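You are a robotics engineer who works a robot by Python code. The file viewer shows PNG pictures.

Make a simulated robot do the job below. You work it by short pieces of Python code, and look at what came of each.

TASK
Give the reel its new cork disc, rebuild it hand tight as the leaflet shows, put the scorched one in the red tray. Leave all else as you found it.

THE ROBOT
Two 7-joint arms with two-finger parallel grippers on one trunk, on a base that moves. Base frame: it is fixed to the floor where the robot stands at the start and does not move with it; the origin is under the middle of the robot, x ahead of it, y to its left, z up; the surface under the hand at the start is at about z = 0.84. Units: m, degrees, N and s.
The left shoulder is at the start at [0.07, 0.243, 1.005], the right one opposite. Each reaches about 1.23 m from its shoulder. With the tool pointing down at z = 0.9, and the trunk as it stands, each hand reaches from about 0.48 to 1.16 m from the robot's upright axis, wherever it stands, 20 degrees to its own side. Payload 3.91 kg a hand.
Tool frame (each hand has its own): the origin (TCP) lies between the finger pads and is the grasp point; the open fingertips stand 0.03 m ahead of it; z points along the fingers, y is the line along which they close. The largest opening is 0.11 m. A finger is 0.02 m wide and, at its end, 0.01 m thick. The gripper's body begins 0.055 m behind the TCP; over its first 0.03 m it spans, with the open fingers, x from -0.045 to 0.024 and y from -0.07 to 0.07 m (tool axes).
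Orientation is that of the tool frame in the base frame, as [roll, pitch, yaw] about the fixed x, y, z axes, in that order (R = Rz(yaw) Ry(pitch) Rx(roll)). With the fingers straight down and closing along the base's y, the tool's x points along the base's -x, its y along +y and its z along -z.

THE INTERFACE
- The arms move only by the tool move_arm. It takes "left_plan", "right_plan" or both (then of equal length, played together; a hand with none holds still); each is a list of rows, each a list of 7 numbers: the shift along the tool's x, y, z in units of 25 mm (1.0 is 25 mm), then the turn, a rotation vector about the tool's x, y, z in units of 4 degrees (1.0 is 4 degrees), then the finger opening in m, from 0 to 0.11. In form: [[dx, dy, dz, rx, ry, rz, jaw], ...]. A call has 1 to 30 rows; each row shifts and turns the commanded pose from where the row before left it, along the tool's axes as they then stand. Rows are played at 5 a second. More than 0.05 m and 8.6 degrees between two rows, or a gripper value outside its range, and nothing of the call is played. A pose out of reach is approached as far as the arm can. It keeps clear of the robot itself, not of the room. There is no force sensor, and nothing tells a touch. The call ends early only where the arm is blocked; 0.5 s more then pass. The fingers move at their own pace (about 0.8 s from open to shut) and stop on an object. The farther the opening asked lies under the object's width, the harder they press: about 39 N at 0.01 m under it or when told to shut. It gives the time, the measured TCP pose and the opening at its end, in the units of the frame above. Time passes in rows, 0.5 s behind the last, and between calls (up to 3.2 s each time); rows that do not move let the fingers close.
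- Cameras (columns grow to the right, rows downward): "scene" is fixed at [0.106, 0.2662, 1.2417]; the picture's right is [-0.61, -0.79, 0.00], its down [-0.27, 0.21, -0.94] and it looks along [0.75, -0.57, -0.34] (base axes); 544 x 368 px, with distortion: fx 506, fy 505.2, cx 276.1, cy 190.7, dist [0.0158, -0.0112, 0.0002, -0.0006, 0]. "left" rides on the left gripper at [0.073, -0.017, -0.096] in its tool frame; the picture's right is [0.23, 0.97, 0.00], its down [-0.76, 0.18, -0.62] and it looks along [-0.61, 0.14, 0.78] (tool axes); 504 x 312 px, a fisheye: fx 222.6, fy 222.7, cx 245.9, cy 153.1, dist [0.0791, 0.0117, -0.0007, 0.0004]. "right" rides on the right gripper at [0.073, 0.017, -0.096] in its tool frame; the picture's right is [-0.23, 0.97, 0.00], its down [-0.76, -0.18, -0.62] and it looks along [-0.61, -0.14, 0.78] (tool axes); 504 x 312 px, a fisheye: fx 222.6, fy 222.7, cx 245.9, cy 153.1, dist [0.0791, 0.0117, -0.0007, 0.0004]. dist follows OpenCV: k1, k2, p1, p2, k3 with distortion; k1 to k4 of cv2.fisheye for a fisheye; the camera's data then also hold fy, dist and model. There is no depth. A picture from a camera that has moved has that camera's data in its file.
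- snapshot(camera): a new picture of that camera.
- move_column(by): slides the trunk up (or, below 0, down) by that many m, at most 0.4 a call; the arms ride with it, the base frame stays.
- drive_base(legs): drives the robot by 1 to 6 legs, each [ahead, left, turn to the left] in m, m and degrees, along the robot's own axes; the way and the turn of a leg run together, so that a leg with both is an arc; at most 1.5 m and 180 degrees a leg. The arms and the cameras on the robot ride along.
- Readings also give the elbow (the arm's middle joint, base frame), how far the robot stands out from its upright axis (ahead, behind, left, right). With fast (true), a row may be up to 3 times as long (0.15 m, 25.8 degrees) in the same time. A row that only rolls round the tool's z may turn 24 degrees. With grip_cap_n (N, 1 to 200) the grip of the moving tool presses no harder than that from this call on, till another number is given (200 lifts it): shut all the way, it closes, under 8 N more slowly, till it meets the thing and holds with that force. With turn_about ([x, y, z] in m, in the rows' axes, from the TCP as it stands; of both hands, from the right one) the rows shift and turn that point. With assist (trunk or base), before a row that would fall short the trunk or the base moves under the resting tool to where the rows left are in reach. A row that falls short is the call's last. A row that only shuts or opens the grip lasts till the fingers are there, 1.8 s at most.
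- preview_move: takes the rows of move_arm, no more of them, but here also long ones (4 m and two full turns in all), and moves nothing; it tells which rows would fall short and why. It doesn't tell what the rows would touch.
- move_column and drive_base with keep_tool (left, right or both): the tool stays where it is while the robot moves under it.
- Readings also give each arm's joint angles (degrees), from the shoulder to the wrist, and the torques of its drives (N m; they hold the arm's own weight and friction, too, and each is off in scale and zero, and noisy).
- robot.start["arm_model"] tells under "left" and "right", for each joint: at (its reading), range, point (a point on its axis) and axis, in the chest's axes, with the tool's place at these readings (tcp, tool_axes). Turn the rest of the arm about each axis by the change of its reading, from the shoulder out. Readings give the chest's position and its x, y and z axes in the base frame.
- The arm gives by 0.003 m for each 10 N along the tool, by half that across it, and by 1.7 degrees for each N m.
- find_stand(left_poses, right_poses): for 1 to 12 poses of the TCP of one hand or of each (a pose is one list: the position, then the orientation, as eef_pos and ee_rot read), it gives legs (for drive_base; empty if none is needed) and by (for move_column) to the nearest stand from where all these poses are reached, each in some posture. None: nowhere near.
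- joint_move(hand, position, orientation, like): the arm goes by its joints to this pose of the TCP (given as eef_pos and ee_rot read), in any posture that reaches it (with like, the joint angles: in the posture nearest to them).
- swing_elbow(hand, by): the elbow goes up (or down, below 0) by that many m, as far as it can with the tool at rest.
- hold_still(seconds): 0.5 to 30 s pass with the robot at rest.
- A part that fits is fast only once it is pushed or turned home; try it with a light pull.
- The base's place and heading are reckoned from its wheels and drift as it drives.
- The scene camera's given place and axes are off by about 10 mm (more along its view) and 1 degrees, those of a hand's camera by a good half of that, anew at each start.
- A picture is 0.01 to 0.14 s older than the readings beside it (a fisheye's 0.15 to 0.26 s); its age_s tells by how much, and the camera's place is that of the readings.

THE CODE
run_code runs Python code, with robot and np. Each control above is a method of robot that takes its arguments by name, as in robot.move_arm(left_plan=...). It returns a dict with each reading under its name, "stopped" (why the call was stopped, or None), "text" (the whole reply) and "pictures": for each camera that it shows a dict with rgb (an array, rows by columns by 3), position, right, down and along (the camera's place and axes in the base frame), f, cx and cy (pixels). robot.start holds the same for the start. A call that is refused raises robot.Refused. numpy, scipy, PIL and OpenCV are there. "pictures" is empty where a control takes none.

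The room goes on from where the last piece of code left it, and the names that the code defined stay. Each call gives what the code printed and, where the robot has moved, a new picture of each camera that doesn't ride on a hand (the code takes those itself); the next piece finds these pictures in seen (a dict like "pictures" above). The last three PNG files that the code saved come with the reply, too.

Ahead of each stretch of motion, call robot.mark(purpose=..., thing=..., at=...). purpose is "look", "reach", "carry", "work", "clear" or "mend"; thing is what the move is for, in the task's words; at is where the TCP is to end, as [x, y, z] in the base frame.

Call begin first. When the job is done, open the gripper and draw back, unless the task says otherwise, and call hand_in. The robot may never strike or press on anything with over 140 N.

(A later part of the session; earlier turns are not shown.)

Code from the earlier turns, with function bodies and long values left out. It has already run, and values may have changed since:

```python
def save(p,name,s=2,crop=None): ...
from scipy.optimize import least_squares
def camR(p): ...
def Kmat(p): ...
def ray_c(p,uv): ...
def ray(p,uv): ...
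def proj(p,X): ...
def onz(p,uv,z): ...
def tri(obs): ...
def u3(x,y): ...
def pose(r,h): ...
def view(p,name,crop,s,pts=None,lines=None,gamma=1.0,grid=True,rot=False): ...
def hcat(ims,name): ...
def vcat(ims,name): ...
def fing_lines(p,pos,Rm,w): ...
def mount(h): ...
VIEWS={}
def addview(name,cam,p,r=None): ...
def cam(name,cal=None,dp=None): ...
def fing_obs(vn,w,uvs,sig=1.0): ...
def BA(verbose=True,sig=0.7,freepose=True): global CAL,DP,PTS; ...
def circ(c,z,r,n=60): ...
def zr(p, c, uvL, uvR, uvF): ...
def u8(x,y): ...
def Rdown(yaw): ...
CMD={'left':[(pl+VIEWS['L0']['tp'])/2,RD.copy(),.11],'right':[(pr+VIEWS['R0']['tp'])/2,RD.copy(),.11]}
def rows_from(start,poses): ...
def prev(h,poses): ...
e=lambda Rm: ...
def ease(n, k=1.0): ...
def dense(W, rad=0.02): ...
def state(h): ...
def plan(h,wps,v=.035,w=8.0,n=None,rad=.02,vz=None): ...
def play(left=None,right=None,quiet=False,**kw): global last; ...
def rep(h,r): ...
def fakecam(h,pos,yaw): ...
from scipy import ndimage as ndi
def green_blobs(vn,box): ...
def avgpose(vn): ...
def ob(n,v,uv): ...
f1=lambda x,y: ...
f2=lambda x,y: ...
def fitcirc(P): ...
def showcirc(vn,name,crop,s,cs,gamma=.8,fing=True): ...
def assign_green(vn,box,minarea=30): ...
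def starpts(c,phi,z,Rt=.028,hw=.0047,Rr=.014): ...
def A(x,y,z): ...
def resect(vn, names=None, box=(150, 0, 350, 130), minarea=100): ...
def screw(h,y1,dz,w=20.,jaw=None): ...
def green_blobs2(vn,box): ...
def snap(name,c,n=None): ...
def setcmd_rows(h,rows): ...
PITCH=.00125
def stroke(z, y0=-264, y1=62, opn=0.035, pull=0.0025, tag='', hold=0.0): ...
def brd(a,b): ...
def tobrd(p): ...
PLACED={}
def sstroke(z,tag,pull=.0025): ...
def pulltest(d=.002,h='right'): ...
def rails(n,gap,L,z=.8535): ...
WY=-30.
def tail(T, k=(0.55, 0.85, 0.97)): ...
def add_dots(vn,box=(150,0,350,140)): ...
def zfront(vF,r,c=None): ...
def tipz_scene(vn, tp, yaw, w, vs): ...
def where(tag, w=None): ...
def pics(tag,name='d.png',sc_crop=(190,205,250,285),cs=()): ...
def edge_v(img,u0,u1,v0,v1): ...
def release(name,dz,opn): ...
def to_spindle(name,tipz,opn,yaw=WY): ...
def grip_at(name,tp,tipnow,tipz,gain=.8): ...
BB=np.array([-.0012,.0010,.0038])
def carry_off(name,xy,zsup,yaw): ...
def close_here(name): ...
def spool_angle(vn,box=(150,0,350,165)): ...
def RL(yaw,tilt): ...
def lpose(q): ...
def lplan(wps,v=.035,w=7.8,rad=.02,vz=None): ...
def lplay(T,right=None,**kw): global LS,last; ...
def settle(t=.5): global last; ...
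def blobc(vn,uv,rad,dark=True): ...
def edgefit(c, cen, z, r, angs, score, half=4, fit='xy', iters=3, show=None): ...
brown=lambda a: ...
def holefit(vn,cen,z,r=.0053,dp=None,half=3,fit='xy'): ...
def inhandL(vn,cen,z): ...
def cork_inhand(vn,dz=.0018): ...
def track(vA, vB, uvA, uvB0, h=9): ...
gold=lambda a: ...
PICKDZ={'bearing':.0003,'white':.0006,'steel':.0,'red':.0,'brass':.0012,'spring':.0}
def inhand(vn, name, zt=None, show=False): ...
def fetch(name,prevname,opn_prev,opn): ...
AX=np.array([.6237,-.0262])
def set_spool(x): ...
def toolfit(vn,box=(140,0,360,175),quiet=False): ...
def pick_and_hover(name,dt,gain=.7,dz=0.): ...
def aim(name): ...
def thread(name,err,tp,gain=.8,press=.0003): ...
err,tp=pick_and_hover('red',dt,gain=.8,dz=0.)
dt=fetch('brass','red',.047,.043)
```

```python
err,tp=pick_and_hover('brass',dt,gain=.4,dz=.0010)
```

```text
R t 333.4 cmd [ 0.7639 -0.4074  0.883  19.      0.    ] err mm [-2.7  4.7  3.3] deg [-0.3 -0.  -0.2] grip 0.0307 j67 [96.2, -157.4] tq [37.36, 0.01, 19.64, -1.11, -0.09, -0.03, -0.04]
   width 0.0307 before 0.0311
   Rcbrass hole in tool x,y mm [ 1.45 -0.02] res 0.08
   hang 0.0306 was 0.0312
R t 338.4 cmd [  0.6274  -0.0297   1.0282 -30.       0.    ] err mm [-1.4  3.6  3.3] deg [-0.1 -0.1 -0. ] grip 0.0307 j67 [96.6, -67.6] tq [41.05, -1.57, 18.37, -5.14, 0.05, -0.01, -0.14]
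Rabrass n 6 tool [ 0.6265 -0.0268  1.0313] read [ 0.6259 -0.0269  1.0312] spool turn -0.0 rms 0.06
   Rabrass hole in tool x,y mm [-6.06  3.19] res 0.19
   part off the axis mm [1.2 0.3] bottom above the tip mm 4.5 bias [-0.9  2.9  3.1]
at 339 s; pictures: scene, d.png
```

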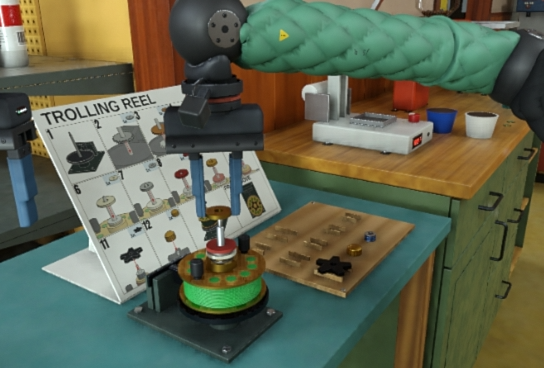

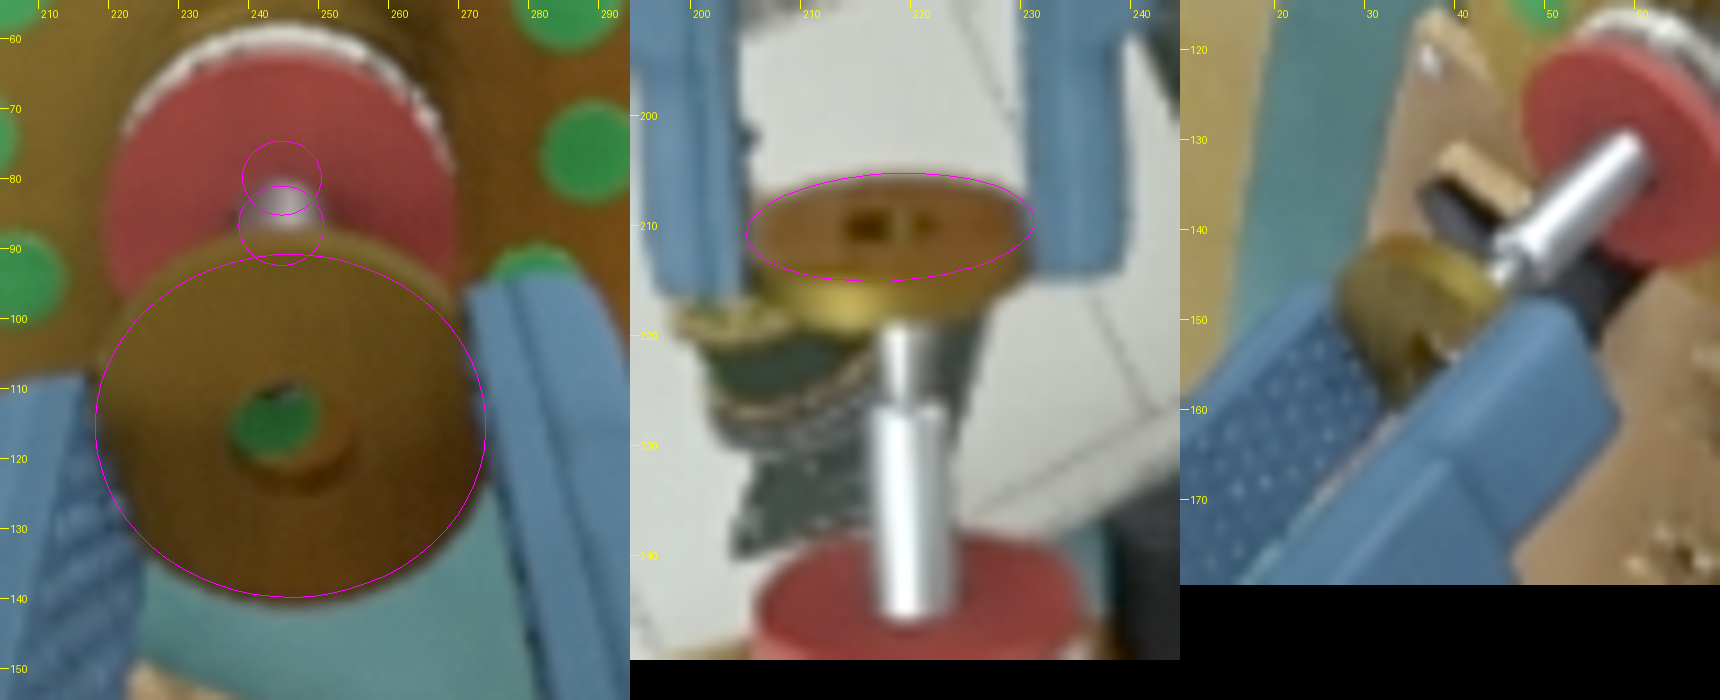

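```python
thread('brass',err,tp,gain=.9)
```

```text
R t 341.4 cmd [  0.6264  -0.0299   0.9868 -30.       0.    ] err mm [-0.2  2.9  3.4] deg [-0.1 -0.1 -0. ] grip 0.0307 j67 [94.4, -67.0] tq [40.81, -2.17, 17.45, -3.98, 0.09, -0.13, 0.07]
Rtbrass n 5 tool [ 0.6249 -0.0276  0.991 ] read [ 0.6252 -0.0277  0.99  ] spool turn -0.1 rms 0.11
   off axis mm [ 1.2 -1.4] tips z (dots) 0.961 scene [0.9608 0.9601] bias [-1.4  2.4  4.2]
   expected TCP z 0.9902
at 341 s; pictures: scene, d.png
```

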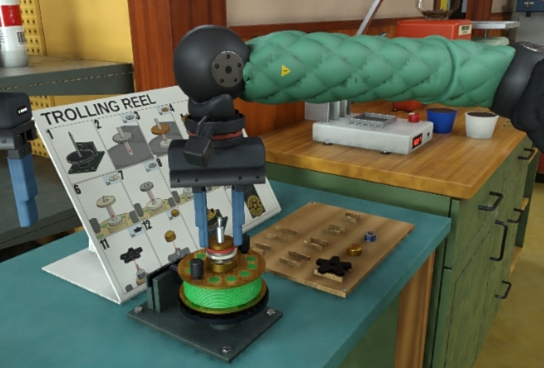

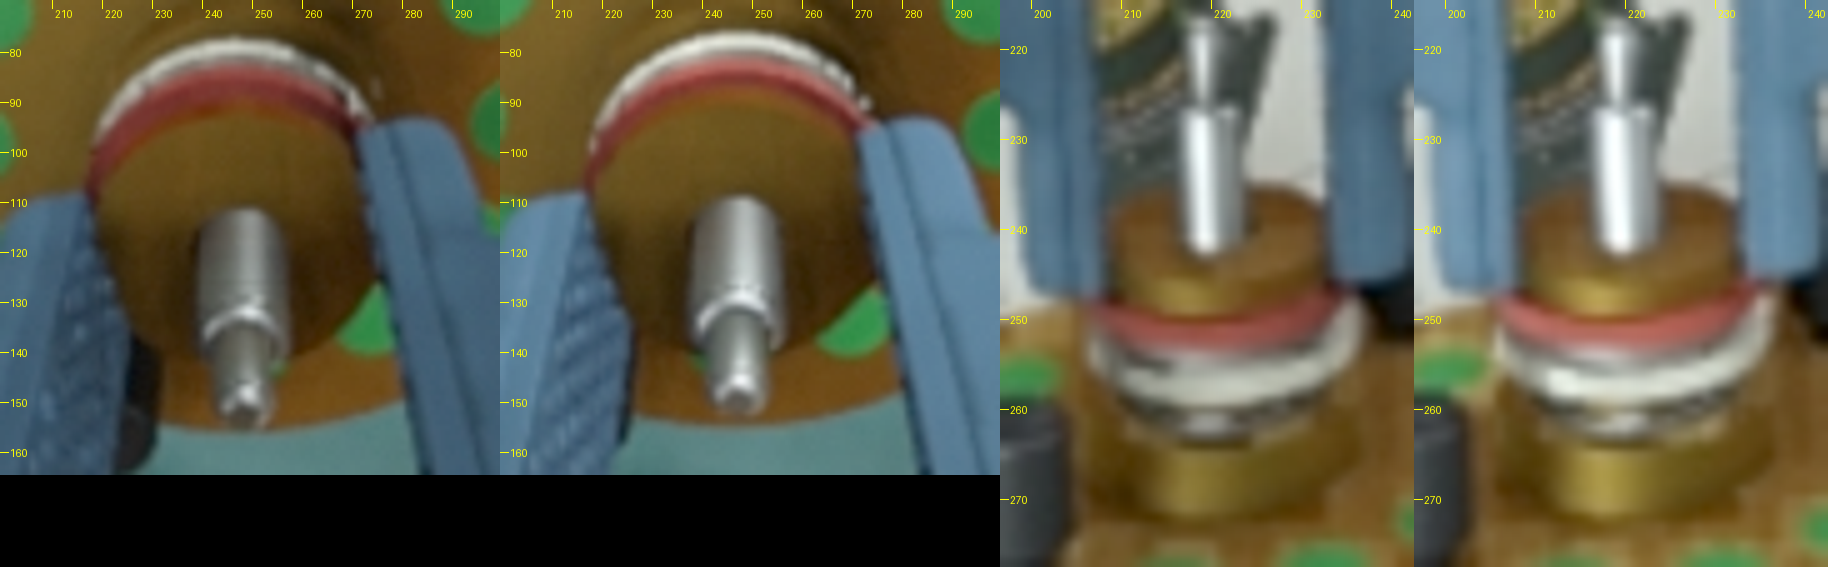

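```python
BS=np.array([-.0015,.0026,.0031]); PICKDZ['spring']=.0016
dt=fetch('spring','brass',.043,.034)
```

```text
R t 346.9 cmd [  0.68    -0.3695   0.876  -30.       0.034 ] err mm [-3.2  4.   2.9] deg [ 0.3  0.1 -0.1] grip 0.0343 j67 [93.6, -100.1] tq [32.33, -2.19, 18.08, -1.47, -0.05, 0.06, 0.03]
   Rfspring hole in tool x,y mm [1.2  1.84] res 0.08
   TCP z 0.8785 top below TCP 0.0193 was 0.0203
at 347 s; pictures: scene, d.png
```

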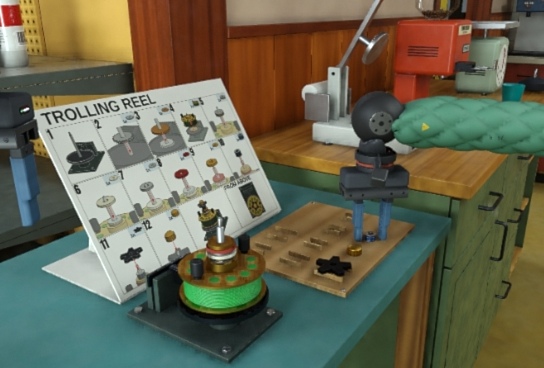

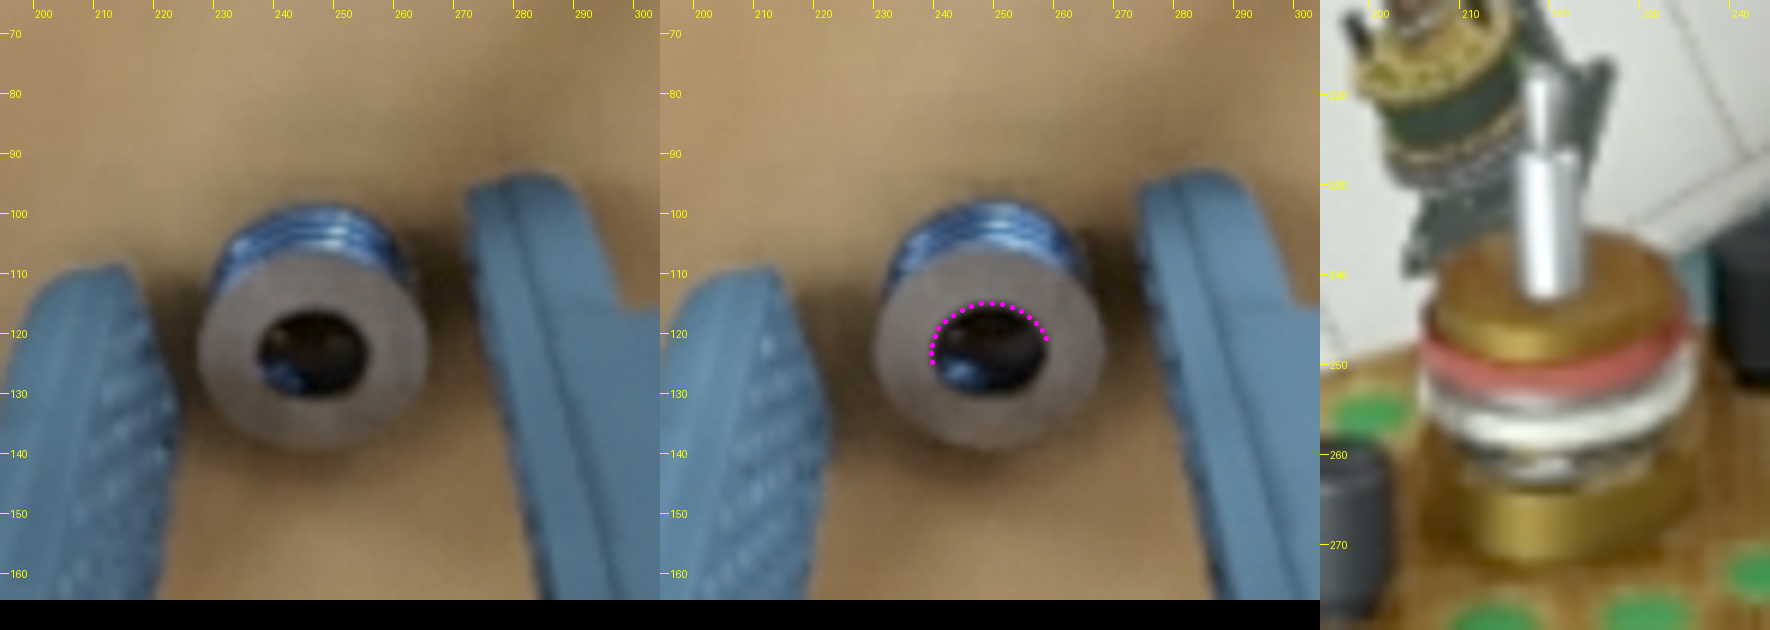

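```python
err,tp=pick_and_hover('spring',dt,gain=.6,dz=.0005)
```

```text
R t 348.2 cmd [  0.6797  -0.368    0.8765 -30.       0.    ] err mm [-2.4  3.5  3.4] deg [ 0.3  0.1 -0.1] grip 0.0187 j67 [93.7, -100.0] tq [32.86, -2.5, 18.02, -1.0, 0.02, -0.01, -0.15]
   width 0.0187 before 0.0191
   Rcspring hole in tool x,y mm [0.11 0.42] res 0.1
   hang 0.0329 was 0.0333
R t 352.7 cmd [  0.6254  -0.0294   1.0303 -30.       0.    ] err mm [-1.2  2.5  2.9] deg [-0.   0.  -0.1] grip 0.0187 j67 [96.7, -67.5] tq [40.84, -1.5, 18.44, -4.95, -0.05, -0.07, 0.0]
Raspring n 7 tool [ 0.6242 -0.0271  1.0336] read [ 0.6242 -0.0272  1.0327] spool turn -0.1 rms 0.04
   Raspring hole in tool x,y mm [-3.49  4.16] res 0.24
   part off the axis mm [ 0.3 -0.3] bottom above the tip mm 4.5 bias [-1.2  2.3  3.3]
at 353 s; pictures: scene, d.png
```

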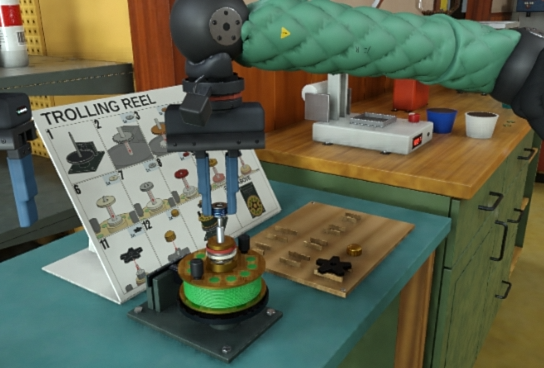

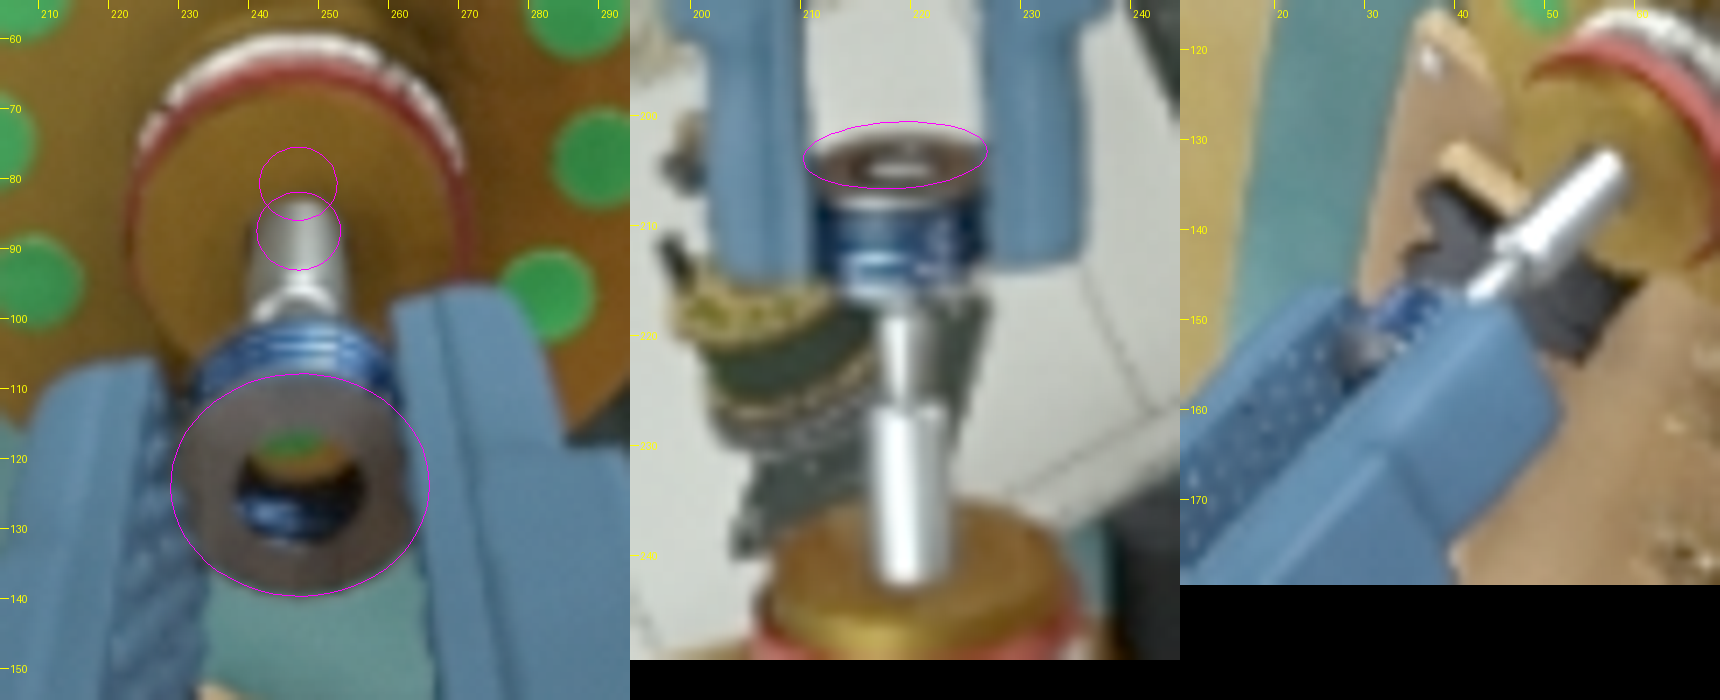

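```python
thread('spring',err+np.array([.0004,-.0002]),tp,gain=.9)
```

```text
R t 355.7 cmd [  0.6248  -0.029    0.9932 -30.       0.    ] err mm [-2.8  3.6  5.1] deg [-0.   0.  -0.1] grip 0.0187 j67 [95.0, -66.7] tq [39.82, -1.43, 15.74, -5.01, -0.29, 0.01, -0.15]
Rtspring n 6 tool [ 0.6231 -0.0265  0.9978] read [ 0.6227 -0.026   0.9975] spool turn -0.0 rms 0.06
   off axis mm [-0.6 -0.3] tips z (dots) 0.9678 scene [0.9666 0.9668] bias [-1.8  2.4  4.6]
   expected TCP z 0.9968
at 356 s; pictures: scene, d.png
```

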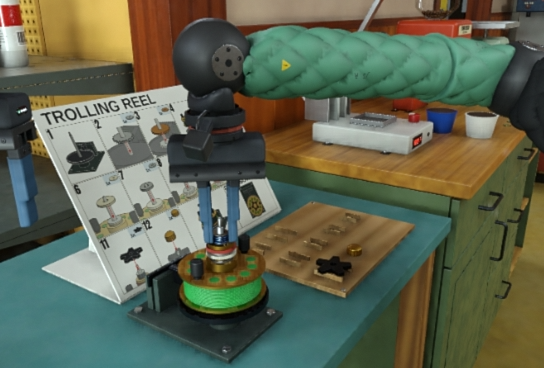

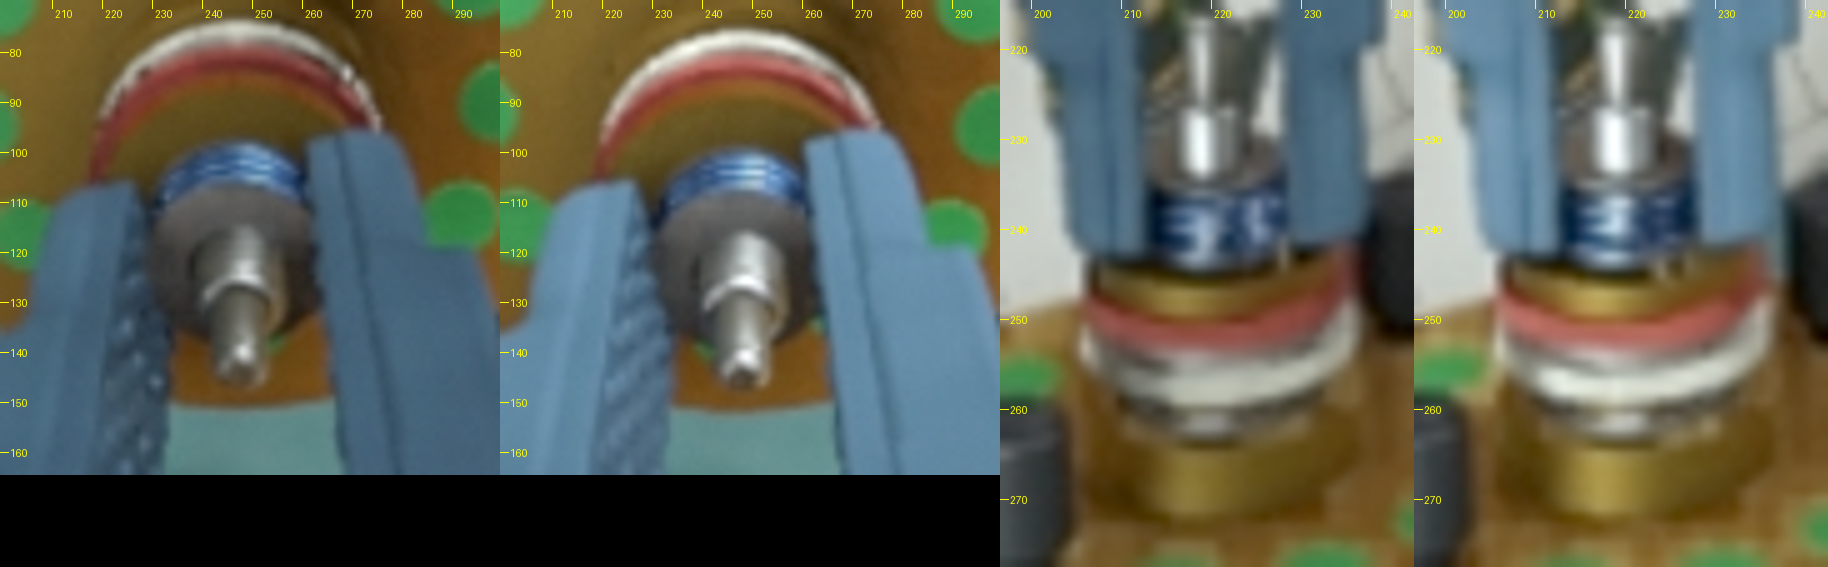

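```python
s=state('right'); robot.mark(purpose='clear',thing='spring',at=[float(s[0]),float(s[1]),1.05])
r=play(right=[(s[0],s[1],s[2]+.001,WY,.034)],quiet=True)
p=PLACED['star'].copy(); p[:3]+=np.array([.0008,-.0022,.0005]); robot.mark(purpose='reach',thing='star wheel on the parts board',at=[.629,-.232,.881])
W=[(s[0],s[1],1.05,WY,.04),(p[0],(s[1]+p[1])/2-.03,1.05,0,.068),(p[0],p[1],.96,19,.068),(*p[:4],.068)]
r=play(right=tail(plan('right',W,rad=[.018,.05,.04],v=.036,vz=.028)))
snap('Rfstar','right',1); snap('Sfstar','scene')
def starfit(vn,zrel,phi0,ctr=None,Rt=.028,hw=.0047,Rr=.0142):
    # fit the star's centre and angle from the silhouette of its top face
    c=cam(vn); v=VIEWS[vn]; tp=v['tp']; z=tp[2]+zrel; Sg=-ndi.gaussian_filter(c['rgb'].astype(float).sum(2),.3); x=np.array([*(tp[:2] if ctr is None else ctr),phi0])
    def segs(x):
        P=starpts(x[:2],x[2],z,Rt,hw,Rr); A_,B_=P[:-1],P[1:]; t=np.array([.3,.5,.7]); Q=(A_[:,None]*(1-t[None,:,None])+B_[:,None]*t[None,:,None]).reshape(-1,3)
        d=np.repeat(B_-A_,3,0); n=np.c_[d[:,1],-d[:,0],0*d[:,0]]; return Q,n/np.linalg.norm(n,axis=1)[:,None]
    for half in(5,3,2):
        Q,n=segs(x); vis=((c['position']-Q)*n).sum(1)<0; ty=(Q-tp)@v['tR'][:,1]; ok=vis&(np.abs(ty)<.024)
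        q=proj(c,Q); nr=proj(c,Q+n*.0005)-q; nr/=np.linalg.norm(nr,axis=1)[:,None]; t=np.arange(-half,half+.01,.1); P=q[:,None]+t[None,:,None]*nr[:,None]
        g=-ndi.gaussian_filter1d(ndi.map_coordinates(Sg,[P[...,1],P[...,0]],order=3),6,axis=1,order=1); k=g[:,4:-4].argmax(1)+4; E=q+t[k][:,None]*nr
        s_=least_squares(lambda x:((proj(c,segs(x)[0])-E)*nr).sum(1)[ok],x,loss='soft_l1',f_scale=.3,x_scale=[.001,.001,1]); x=s_.x
    yaw=v['cmd']['right'][3]; dt=Rdown(yaw)[:2,:2].T@(x[:2]-tp[:2])
    print('  ',vn,'star in tool x,y mm',(dt*1000).round(2),'arm angle minus yaw',round((x[2]-yaw+18)%36-18,1),'phi',round(x[2],1),'res',round(np.sqrt(np.median(s_.fun**2)),2)); return dt,x[2],E[ok]
starfit('R33',-.0195,19); starfit('R31',-.0195,19); starfit('Pstar',-.0195,19)
dt,ph,E=starfit('Rfstar',-.0195,19)
hcat([view(cam('Pstar'),None,(185,60,315,180),5,gamma=.7),view(cam('Rfstar'),None,(185,60,315,180),5,gamma=.7,pts=E),view(cam('Sfstar'),None,(195,210,245,280),9,gamma=.7)],'d.png')
```

```text
R t 360.3 cmd [ 0.631  -0.2349  0.8781 19.      0.068 ] err mm [-1.   3.6  2.2] deg [ 0.4  0.1 -0.2] grip 0.068 j67 [94.8, -131.5] tq [34.48, -0.7, 17.47, -1.18, 0.01, 0.08, 0.0]
   R33 star in tool x,y mm [-1.98  0.1 ] arm angle minus yaw -0.1 phi 18.9 res 0.31
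   R31 star in tool x,y mm [-2.06  0.13] arm angle minus yaw -0.3 phi 18.7 res 0.23
   Pstar star in tool x,y mm [-1.96  0.51] arm angle minus yaw 0.0 phi 19.0 res 0.19
   Rfstar star in tool x,y mm [-1.81  1.39] arm angle minus yaw -0.3 phi 18.7 res 0.15
at 360 s; pictures: scene, d.png
```

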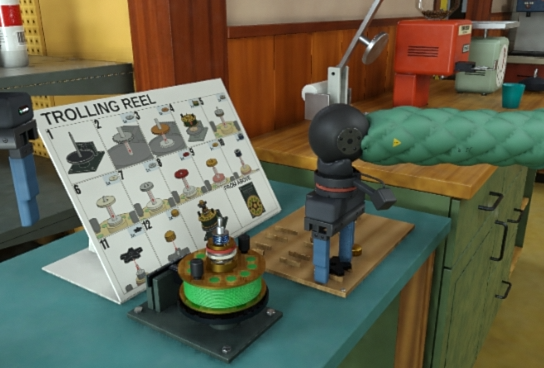

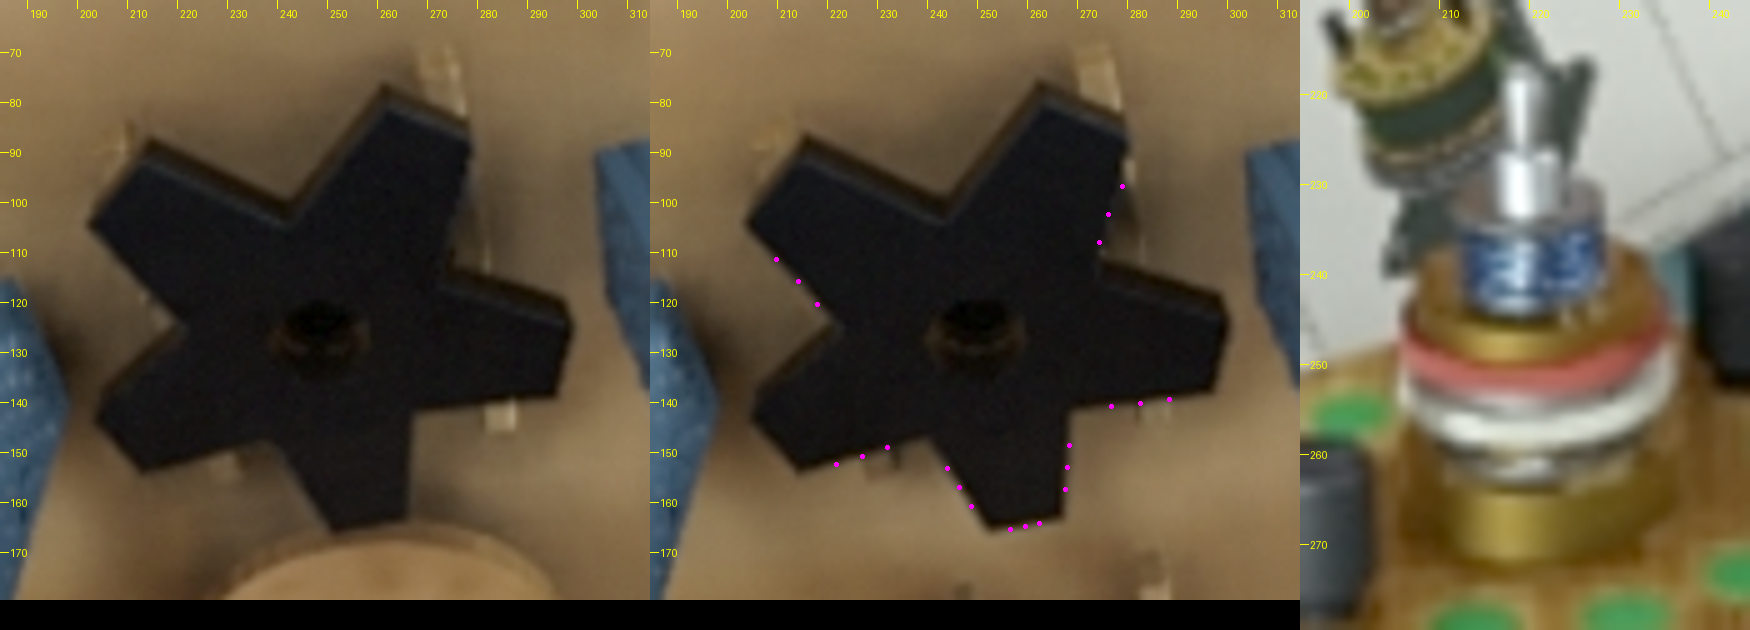

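```python
s=state('right'); g=s[:3].copy(); g[:2]+=Rdown(19)[:2,:2]@np.array([-.0008,.0011])
r=play(right=[(*g,19,.068),(*g,19,0.)],grip_cap_n=200); snap('Rcstar','right',1); dt,ph,E=starfit('Rcstar',-.0195,19)
SOFF=dt+np.array([.001,0]); BS=np.array([-.0016,.0026,.0029])
robot.mark(purpose='carry',thing='star wheel onto the spindle',at=[float(AX[0]),float(AX[1]),1.013])
a=np.r_[AX-Rdown(66)[:2,:2]@SOFF,1.035]-BS; s=state('right')
W=[(s[0],s[1],.96,19,0),(s[0],s[1]+.10,1.062,45,0),(a[0],a[1],1.062,66,0),(*a,66,0)]
r=play(right=tail(plan('right',W,rad=[.04,.05,.02],v=.036,vz=.028))); settle()
snap('Rastar','right',1); snap('Sastar','scene'); snap('Lastar','left',1); dp=toolfit('Rastar'); tp=VIEWS['Rastar']['tp']+dp[:3]; dt,ph,E=starfit('Rastar',-.0195,66)
err=tp[:2]+Rdown(66)[:2,:2]@(dt+np.array([.001,0]))-AX; print('off axis',err*1000,'bias',(tp-CMD['right'][0])*1000)
hcat([view(cam('Rastar'),None,(185,50,315,180),5,gamma=.7,pts=E),view(cam('Sastar'),None,(190,190,250,250),10,gamma=.7),view(cam('Lastar'),None,(5,115,70,185),9,gamma=.7)],'d.png')
```

```text
R t 361.5 cmd [ 0.6314 -0.2336  0.8781 19.      0.    ] err mm [-1.7  2.6  2.5] deg [ 0.1 -0.1 -0.2] grip 0.056 j67 [94.9, -131.3] tq [34.18, -0.05, 17.55, -1.8, 0.06, 0.27, -0.13]
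   Rcstar star in tool x,y mm [-1.32  0.11] arm angle minus yaw -0.1 phi 18.9 res 0.2
R t 365.4 cmd [ 0.6253 -0.0291  1.0321 66.      0.    ] err mm [-1.4  5.   3.4] deg [-0.3  0.3 -0.4] grip 0.056 j67 [102.7, -161.1] tq [42.19, 0.04, 17.64, -4.46, -0.13, 0.04, -0.09]
Rastar n 6 tool [ 0.6235 -0.0261  1.0349] read [ 0.6235 -0.025   1.0345] spool turn -0.1 rms 0.06
   Rastar star in tool x,y mm [-1.15  0.03] arm angle minus yaw -0.2 phi 65.8 res 0.21
off axis [-0.1802  0.296 ] bias [-1.7891  3.0809  2.8388]
at 366 s; pictures: scene, d.png
```

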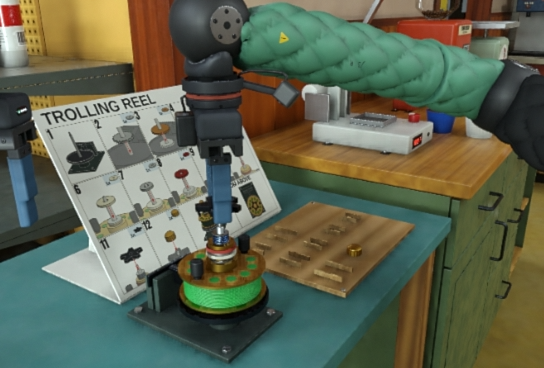

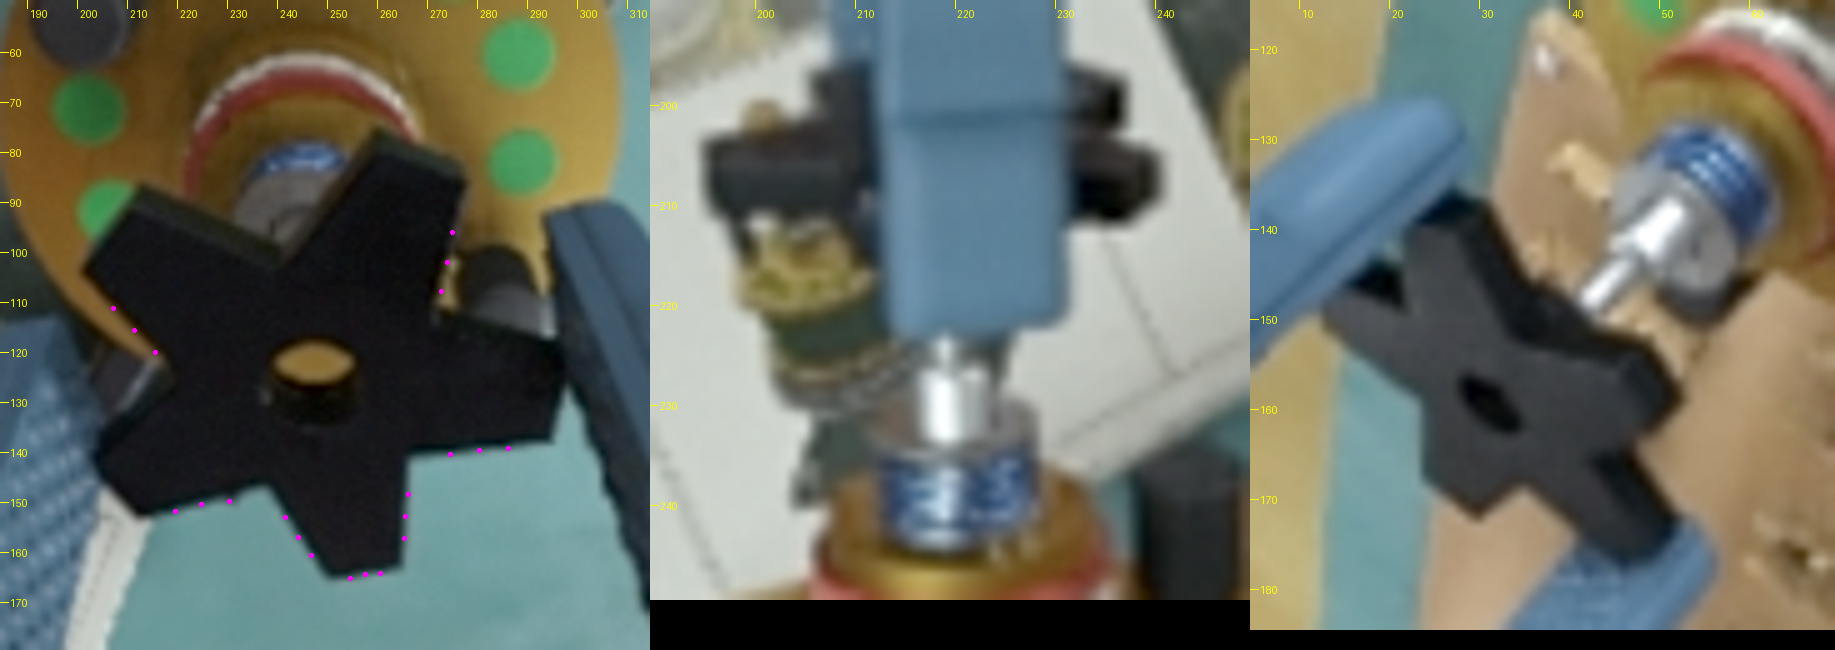

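```python
print(state('right'))
print([k for k in last.keys()])
print(last['text'][:1500])
```

```text
[ 0.6253 -0.0291  1.0321 66.      0.    ]
['stopped', 'text', 't', 'left_eef_pos', 'left_ee_rot', 'left_grip_width', 'left_joint angles', 'left_joint torques', 'left_elbow', 'right_eef_pos', 'right_ee_rot', 'right_grip_width', 'right_joint angles', 'right_joint torques', 'right_elbow', 'trunk travel left (down, up)', 'robot x, y, heading', 'stands out', 'chest position', 'chest axes', 'pictures']
t: 365.9
left_eef_pos: [0.6887, 0.2119, 1.0612]
left_ee_rot: [-179.9, 0.1, 142.1]
left_grip_width: 0.0755
left_joint angles: [127.3, 47.8, -108.5, 109.9, 115.8, -91.0, 20.5]
left_joint torques: [41.73, -12.49, 12.63, -9.02, 0.31, -0.5, -0.08]
left_elbow: [0.3853, 0.6184, 1.2313]
right_eef_pos: [0.6239, -0.0243, 1.0352]
right_ee_rot: [179.9, -0.4, -114.4]
right_grip_width: 0.056
right_joint angles: [102.3, 32.9, -77.7, 114.4, -72.8, 102.7, -161.1]
right_joint torques: [42.68, -0.5, 17.34, -4.74, 0.08, 0.08, -0.12]
right_elbow: [0.5316, -0.5087, 1.1112]
trunk travel left (down, up): [-0.45, 0.49]
robot x, y, heading: [0.0024, 0.0023, -0.0]
stands out: [0.745, 0.27, 0.712, 0.589]
chest position: [0.0085, 0.0012, 1.0031]
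chest axes: [[1.0, 0.0, -0.0094], [0.0, 1.0, -0.0012], [0.0094, 0.0012, 1.0]]
at 366 s; pictures: none, as the robot has not moved
```

```python
snap('Rq0','right',1); snap('Sq0','scene'); snap('Lq0','left',1)
hcat([view(cam('Rq0'),None,(170,40,330,190),4),view(cam('Sq0'),None,(170,160,270,275),6,gamma=.8),view(cam('Lq0'),None,(10,60,120,185),5,gamma=.7)],'d.png')
print(PITCH, BS, BB)
```

```text
0.00125 [-0.0016  0.0026  0.0029] [-0.0012  0.001   0.0038]
at 366 s; pictures: d.png
```

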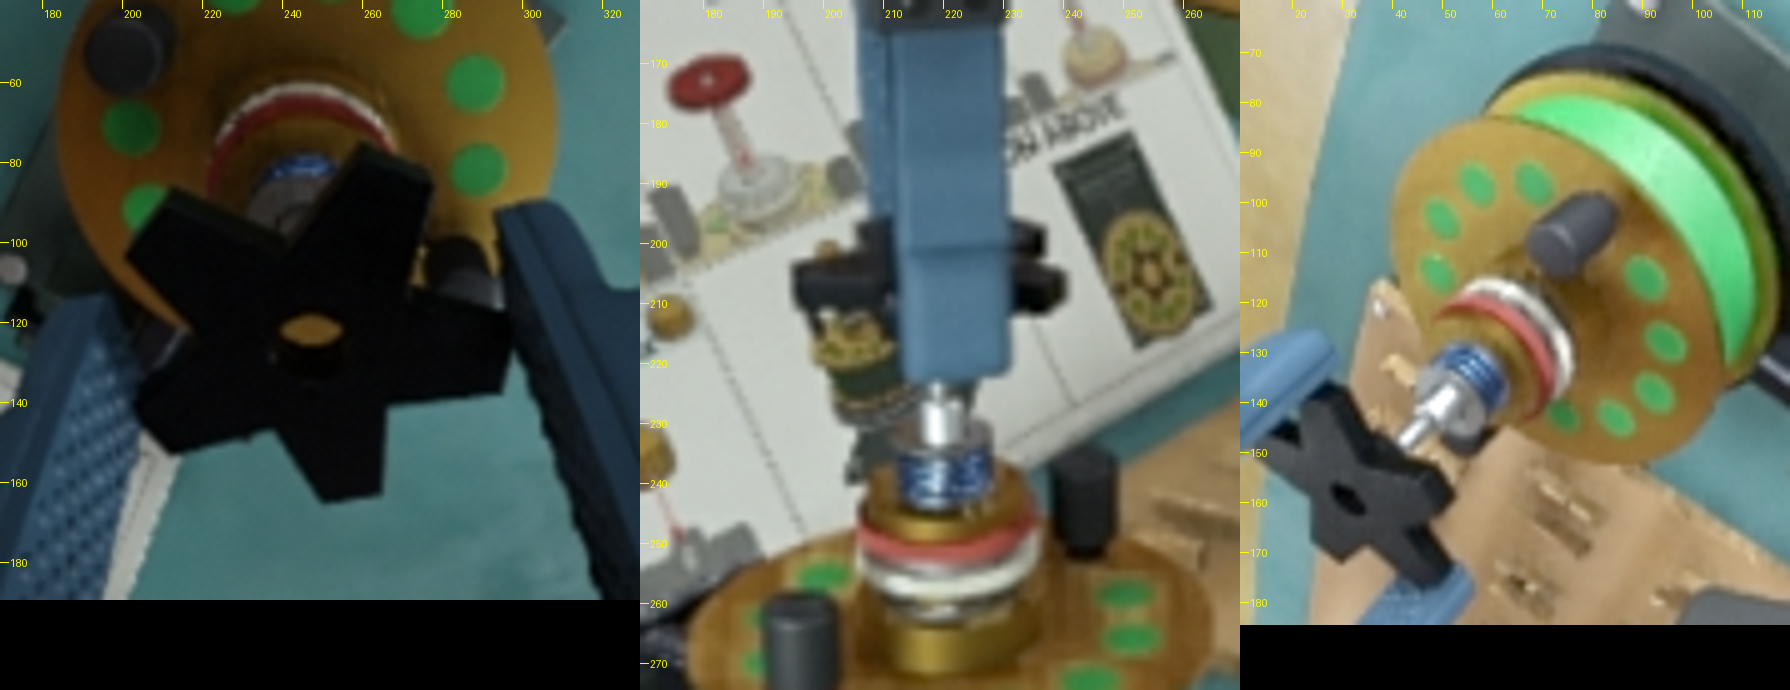

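```python
robot.mark(purpose='carry',thing='star wheel onto the spindle',at=[.6237,-.0262,1.0125])
s=state('right')
T=plan('right',[(s[0]+.0001,s[1]-.0001,1.0092,66,0)],v=.007)
r=play(right=tail(T))
where('q1'); snap('Lq1','left',1)
starfit('Rq1',-.0195,66)
hcat([view(cam('Rq1'),None,(170,40,330,190),4),view(cam('Sq1'),None,(170,160,270,275),6,gamma=.8),view(cam('Lq1'),None,(10,60,120,185),5,gamma=.7)],'d.png')
```

```text
R t 367.7 cmd [ 0.6254 -0.0292  1.0092 66.      0.    ] err mm [-2.7  2.7  5.2] deg [-0.1  0.2 -0.3] grip 0.0557 j67 [101.8, -161.1] tq [38.63, 0.68, 14.72, -4.21, -0.28, 0.28, -0.06]
Rq1 n 5 tool [ 0.624  -0.0261  1.0145] read [ 0.6229 -0.0259  1.0136] spool turn -0.2 rms 0.09
   off axis mm [0.3 0.1] tips z (dots) 0.9845 scene None bias [-1.4  3.1  5.3]
   Rq1 star in tool x,y mm [-0.07  0.22] arm angle minus yaw -2.3 phi 63.7 res 0.18
at 368 s; pictures: scene, d.png
```

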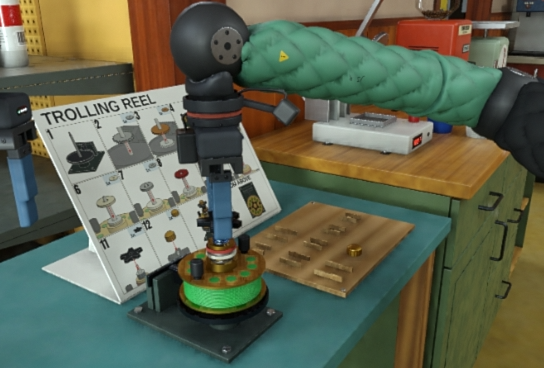

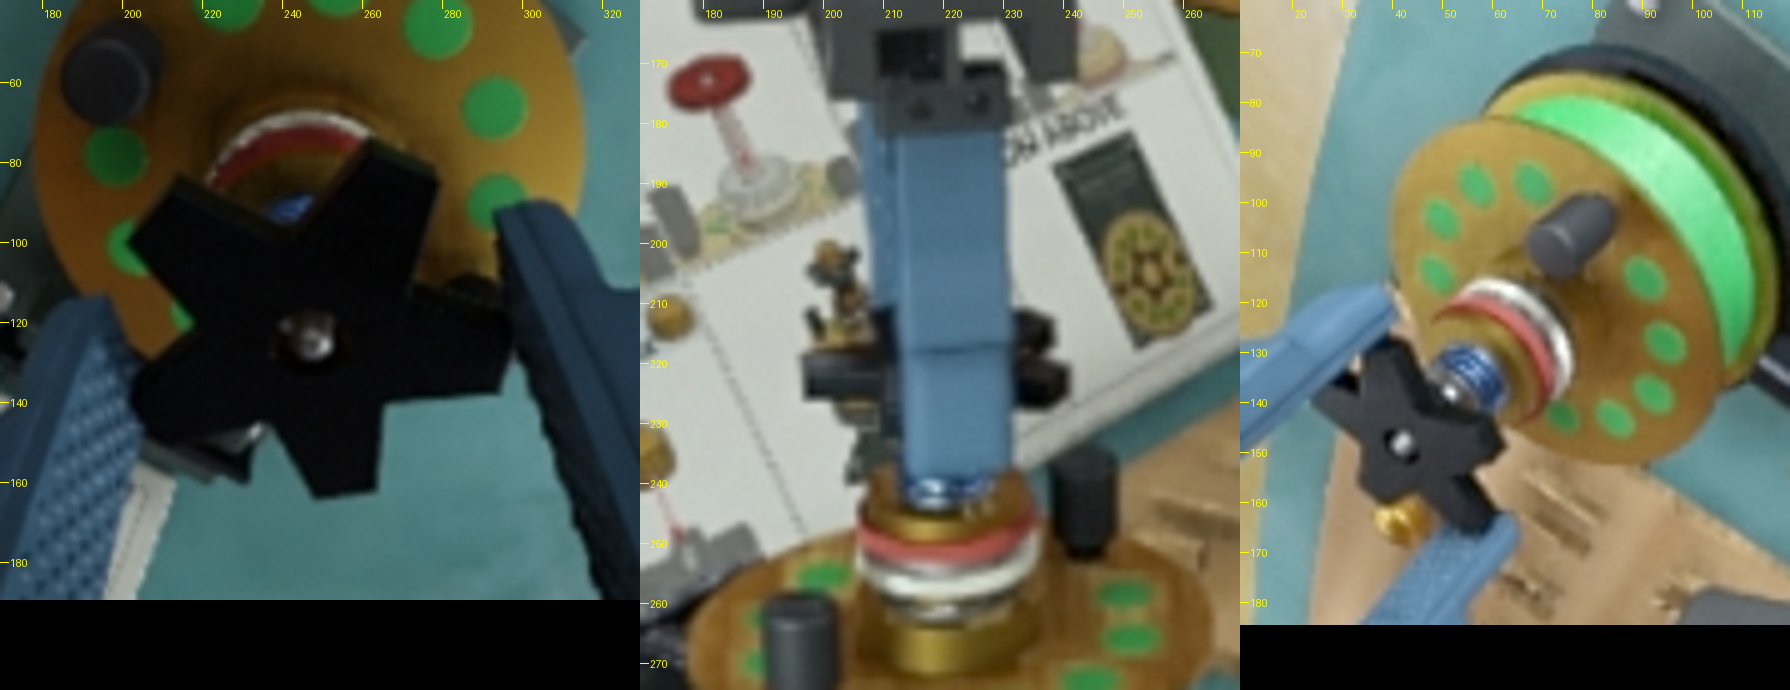

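```python
robot.mark(purpose='work',thing='star wheel: screw on clockwise',at=[.6237,-.0262,1.013])
s=state('right')
T=np.array(screw('right',-258,-PITCH*324/360-.0005,w=22))
# bias at -258 is a little different in x,y: blend to the command used there before
u=(T[:,3]-66)/(-324); T[:,0]+=u*(.6248-s[0]); T[:,1]+=u*(-.0286-s[1])
r=play(right=T)
where('q2'); snap('Lq2','left',1); starfit('Rq2',-.0195,-258)
hcat([view(cam('Rq2'),None,(170,40,330,190),4),view(cam('Sq2'),None,(170,160,270,275),6,gamma=.8),view(cam('Lq2'),None,(10,60,120,185),5,gamma=.7)],'d.png')
```

```text
R t 371.6 cmd [   0.6248   -0.0286    1.0076 -258.        0.    ] err mm [-0.8  3.   5.4] deg [ 0.2  0.  -0. ] grip 0.0557 j67 [74.3, 150.7] tq [34.38, -4.62, 11.98, -6.06, 0.17, 0.35, 0.09]
Rq2 n 5 tool [ 0.6238 -0.026   1.0127] read [ 0.6238 -0.0258  1.0119] spool turn -2.2 rms 0.04
   off axis mm [0.1 0.2] tips z (dots) 0.9827 scene [0.9846 0.9934] bias [-1.   2.6  5.1]
   Rq2 star in tool x,y mm [-0.34  0.26] arm angle minus yaw -2.0 phi -260.0 res 0.29
at 372 s; pictures: scene, d.png
```

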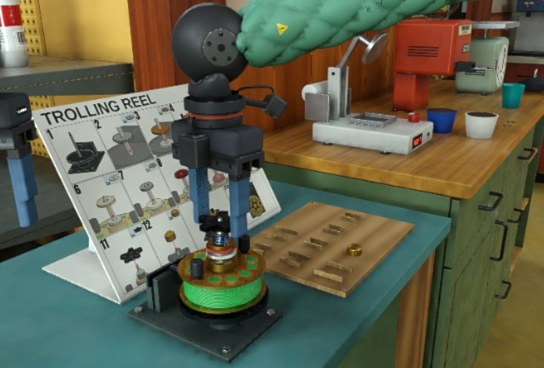

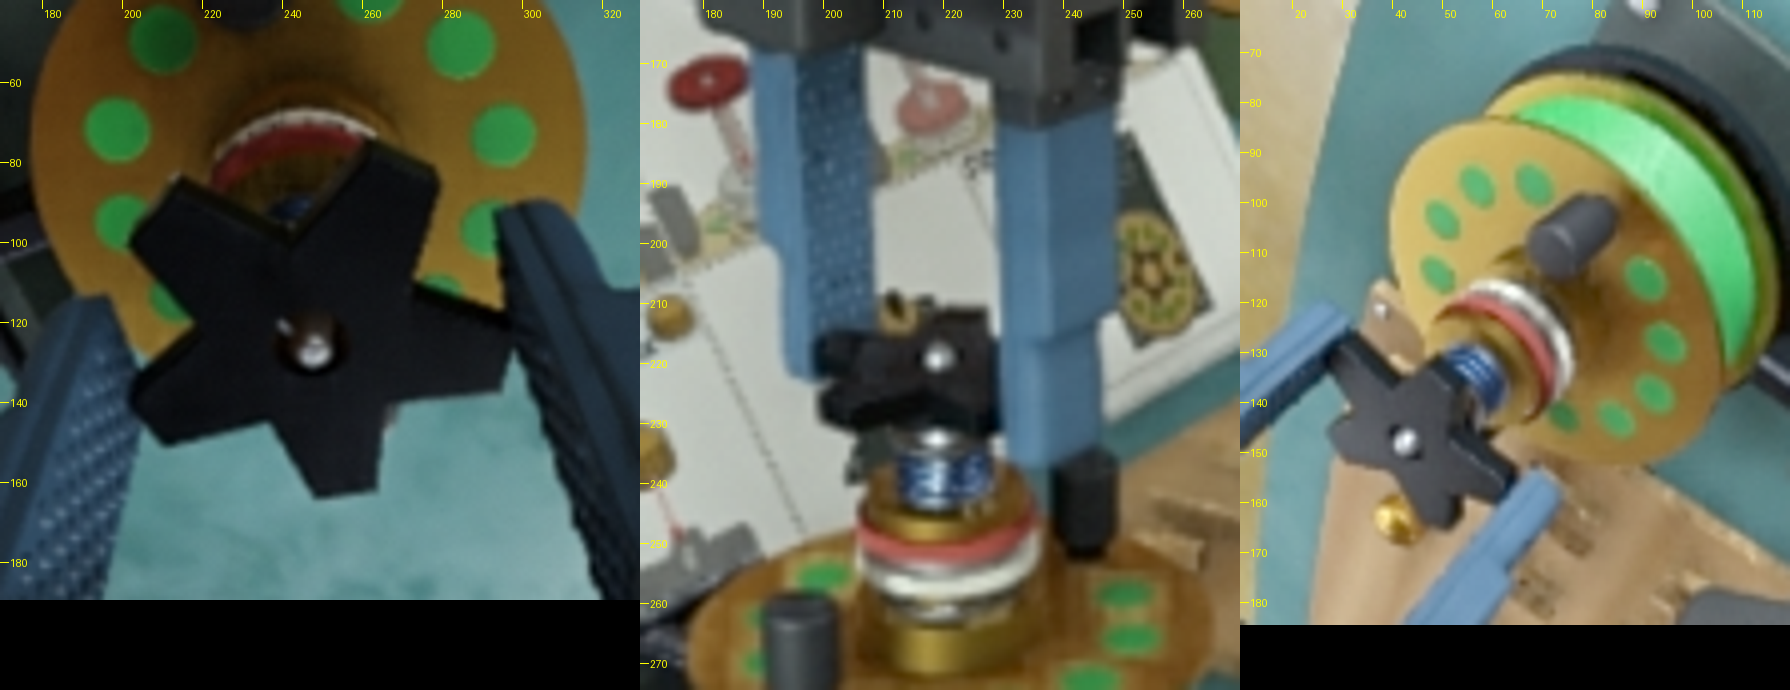

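```python
pulltest(.0050)
where('q3'); snap('Lq3','left',1)
hcat([view(cam('Sq2'),None,(185,190,255,265),8,gamma=.8),view(cam('Sq3'),None,(185,190,255,265),8,gamma=.8),view(cam('Rq3'),None,(170,40,330,190),4)],'d.png')
```

```text
R t 372.3 cmd [   0.6248   -0.0286    1.0126 -258.        0.    ] err mm [-0.8  3.1  0.4] deg [ 0.2  0.  -0. ] grip 0.0557 j67 [74.4, 150.8] tq [43.09, -2.95, 20.43, -11.8, 0.21, -0.27, -0.07]
followed mm 0.0 of 5.0
Rq3 n 5 tool [ 0.6238 -0.026   1.0128] read [ 0.6239 -0.0258  1.0119] spool turn 2.2 rms 0.05
   off axis mm [0.1 0.2] tips z (dots) 0.9828 scene [0.9846 0.9934] bias [-1.   2.6  0.2]
at 372 s; pictures: scene, d.png
```

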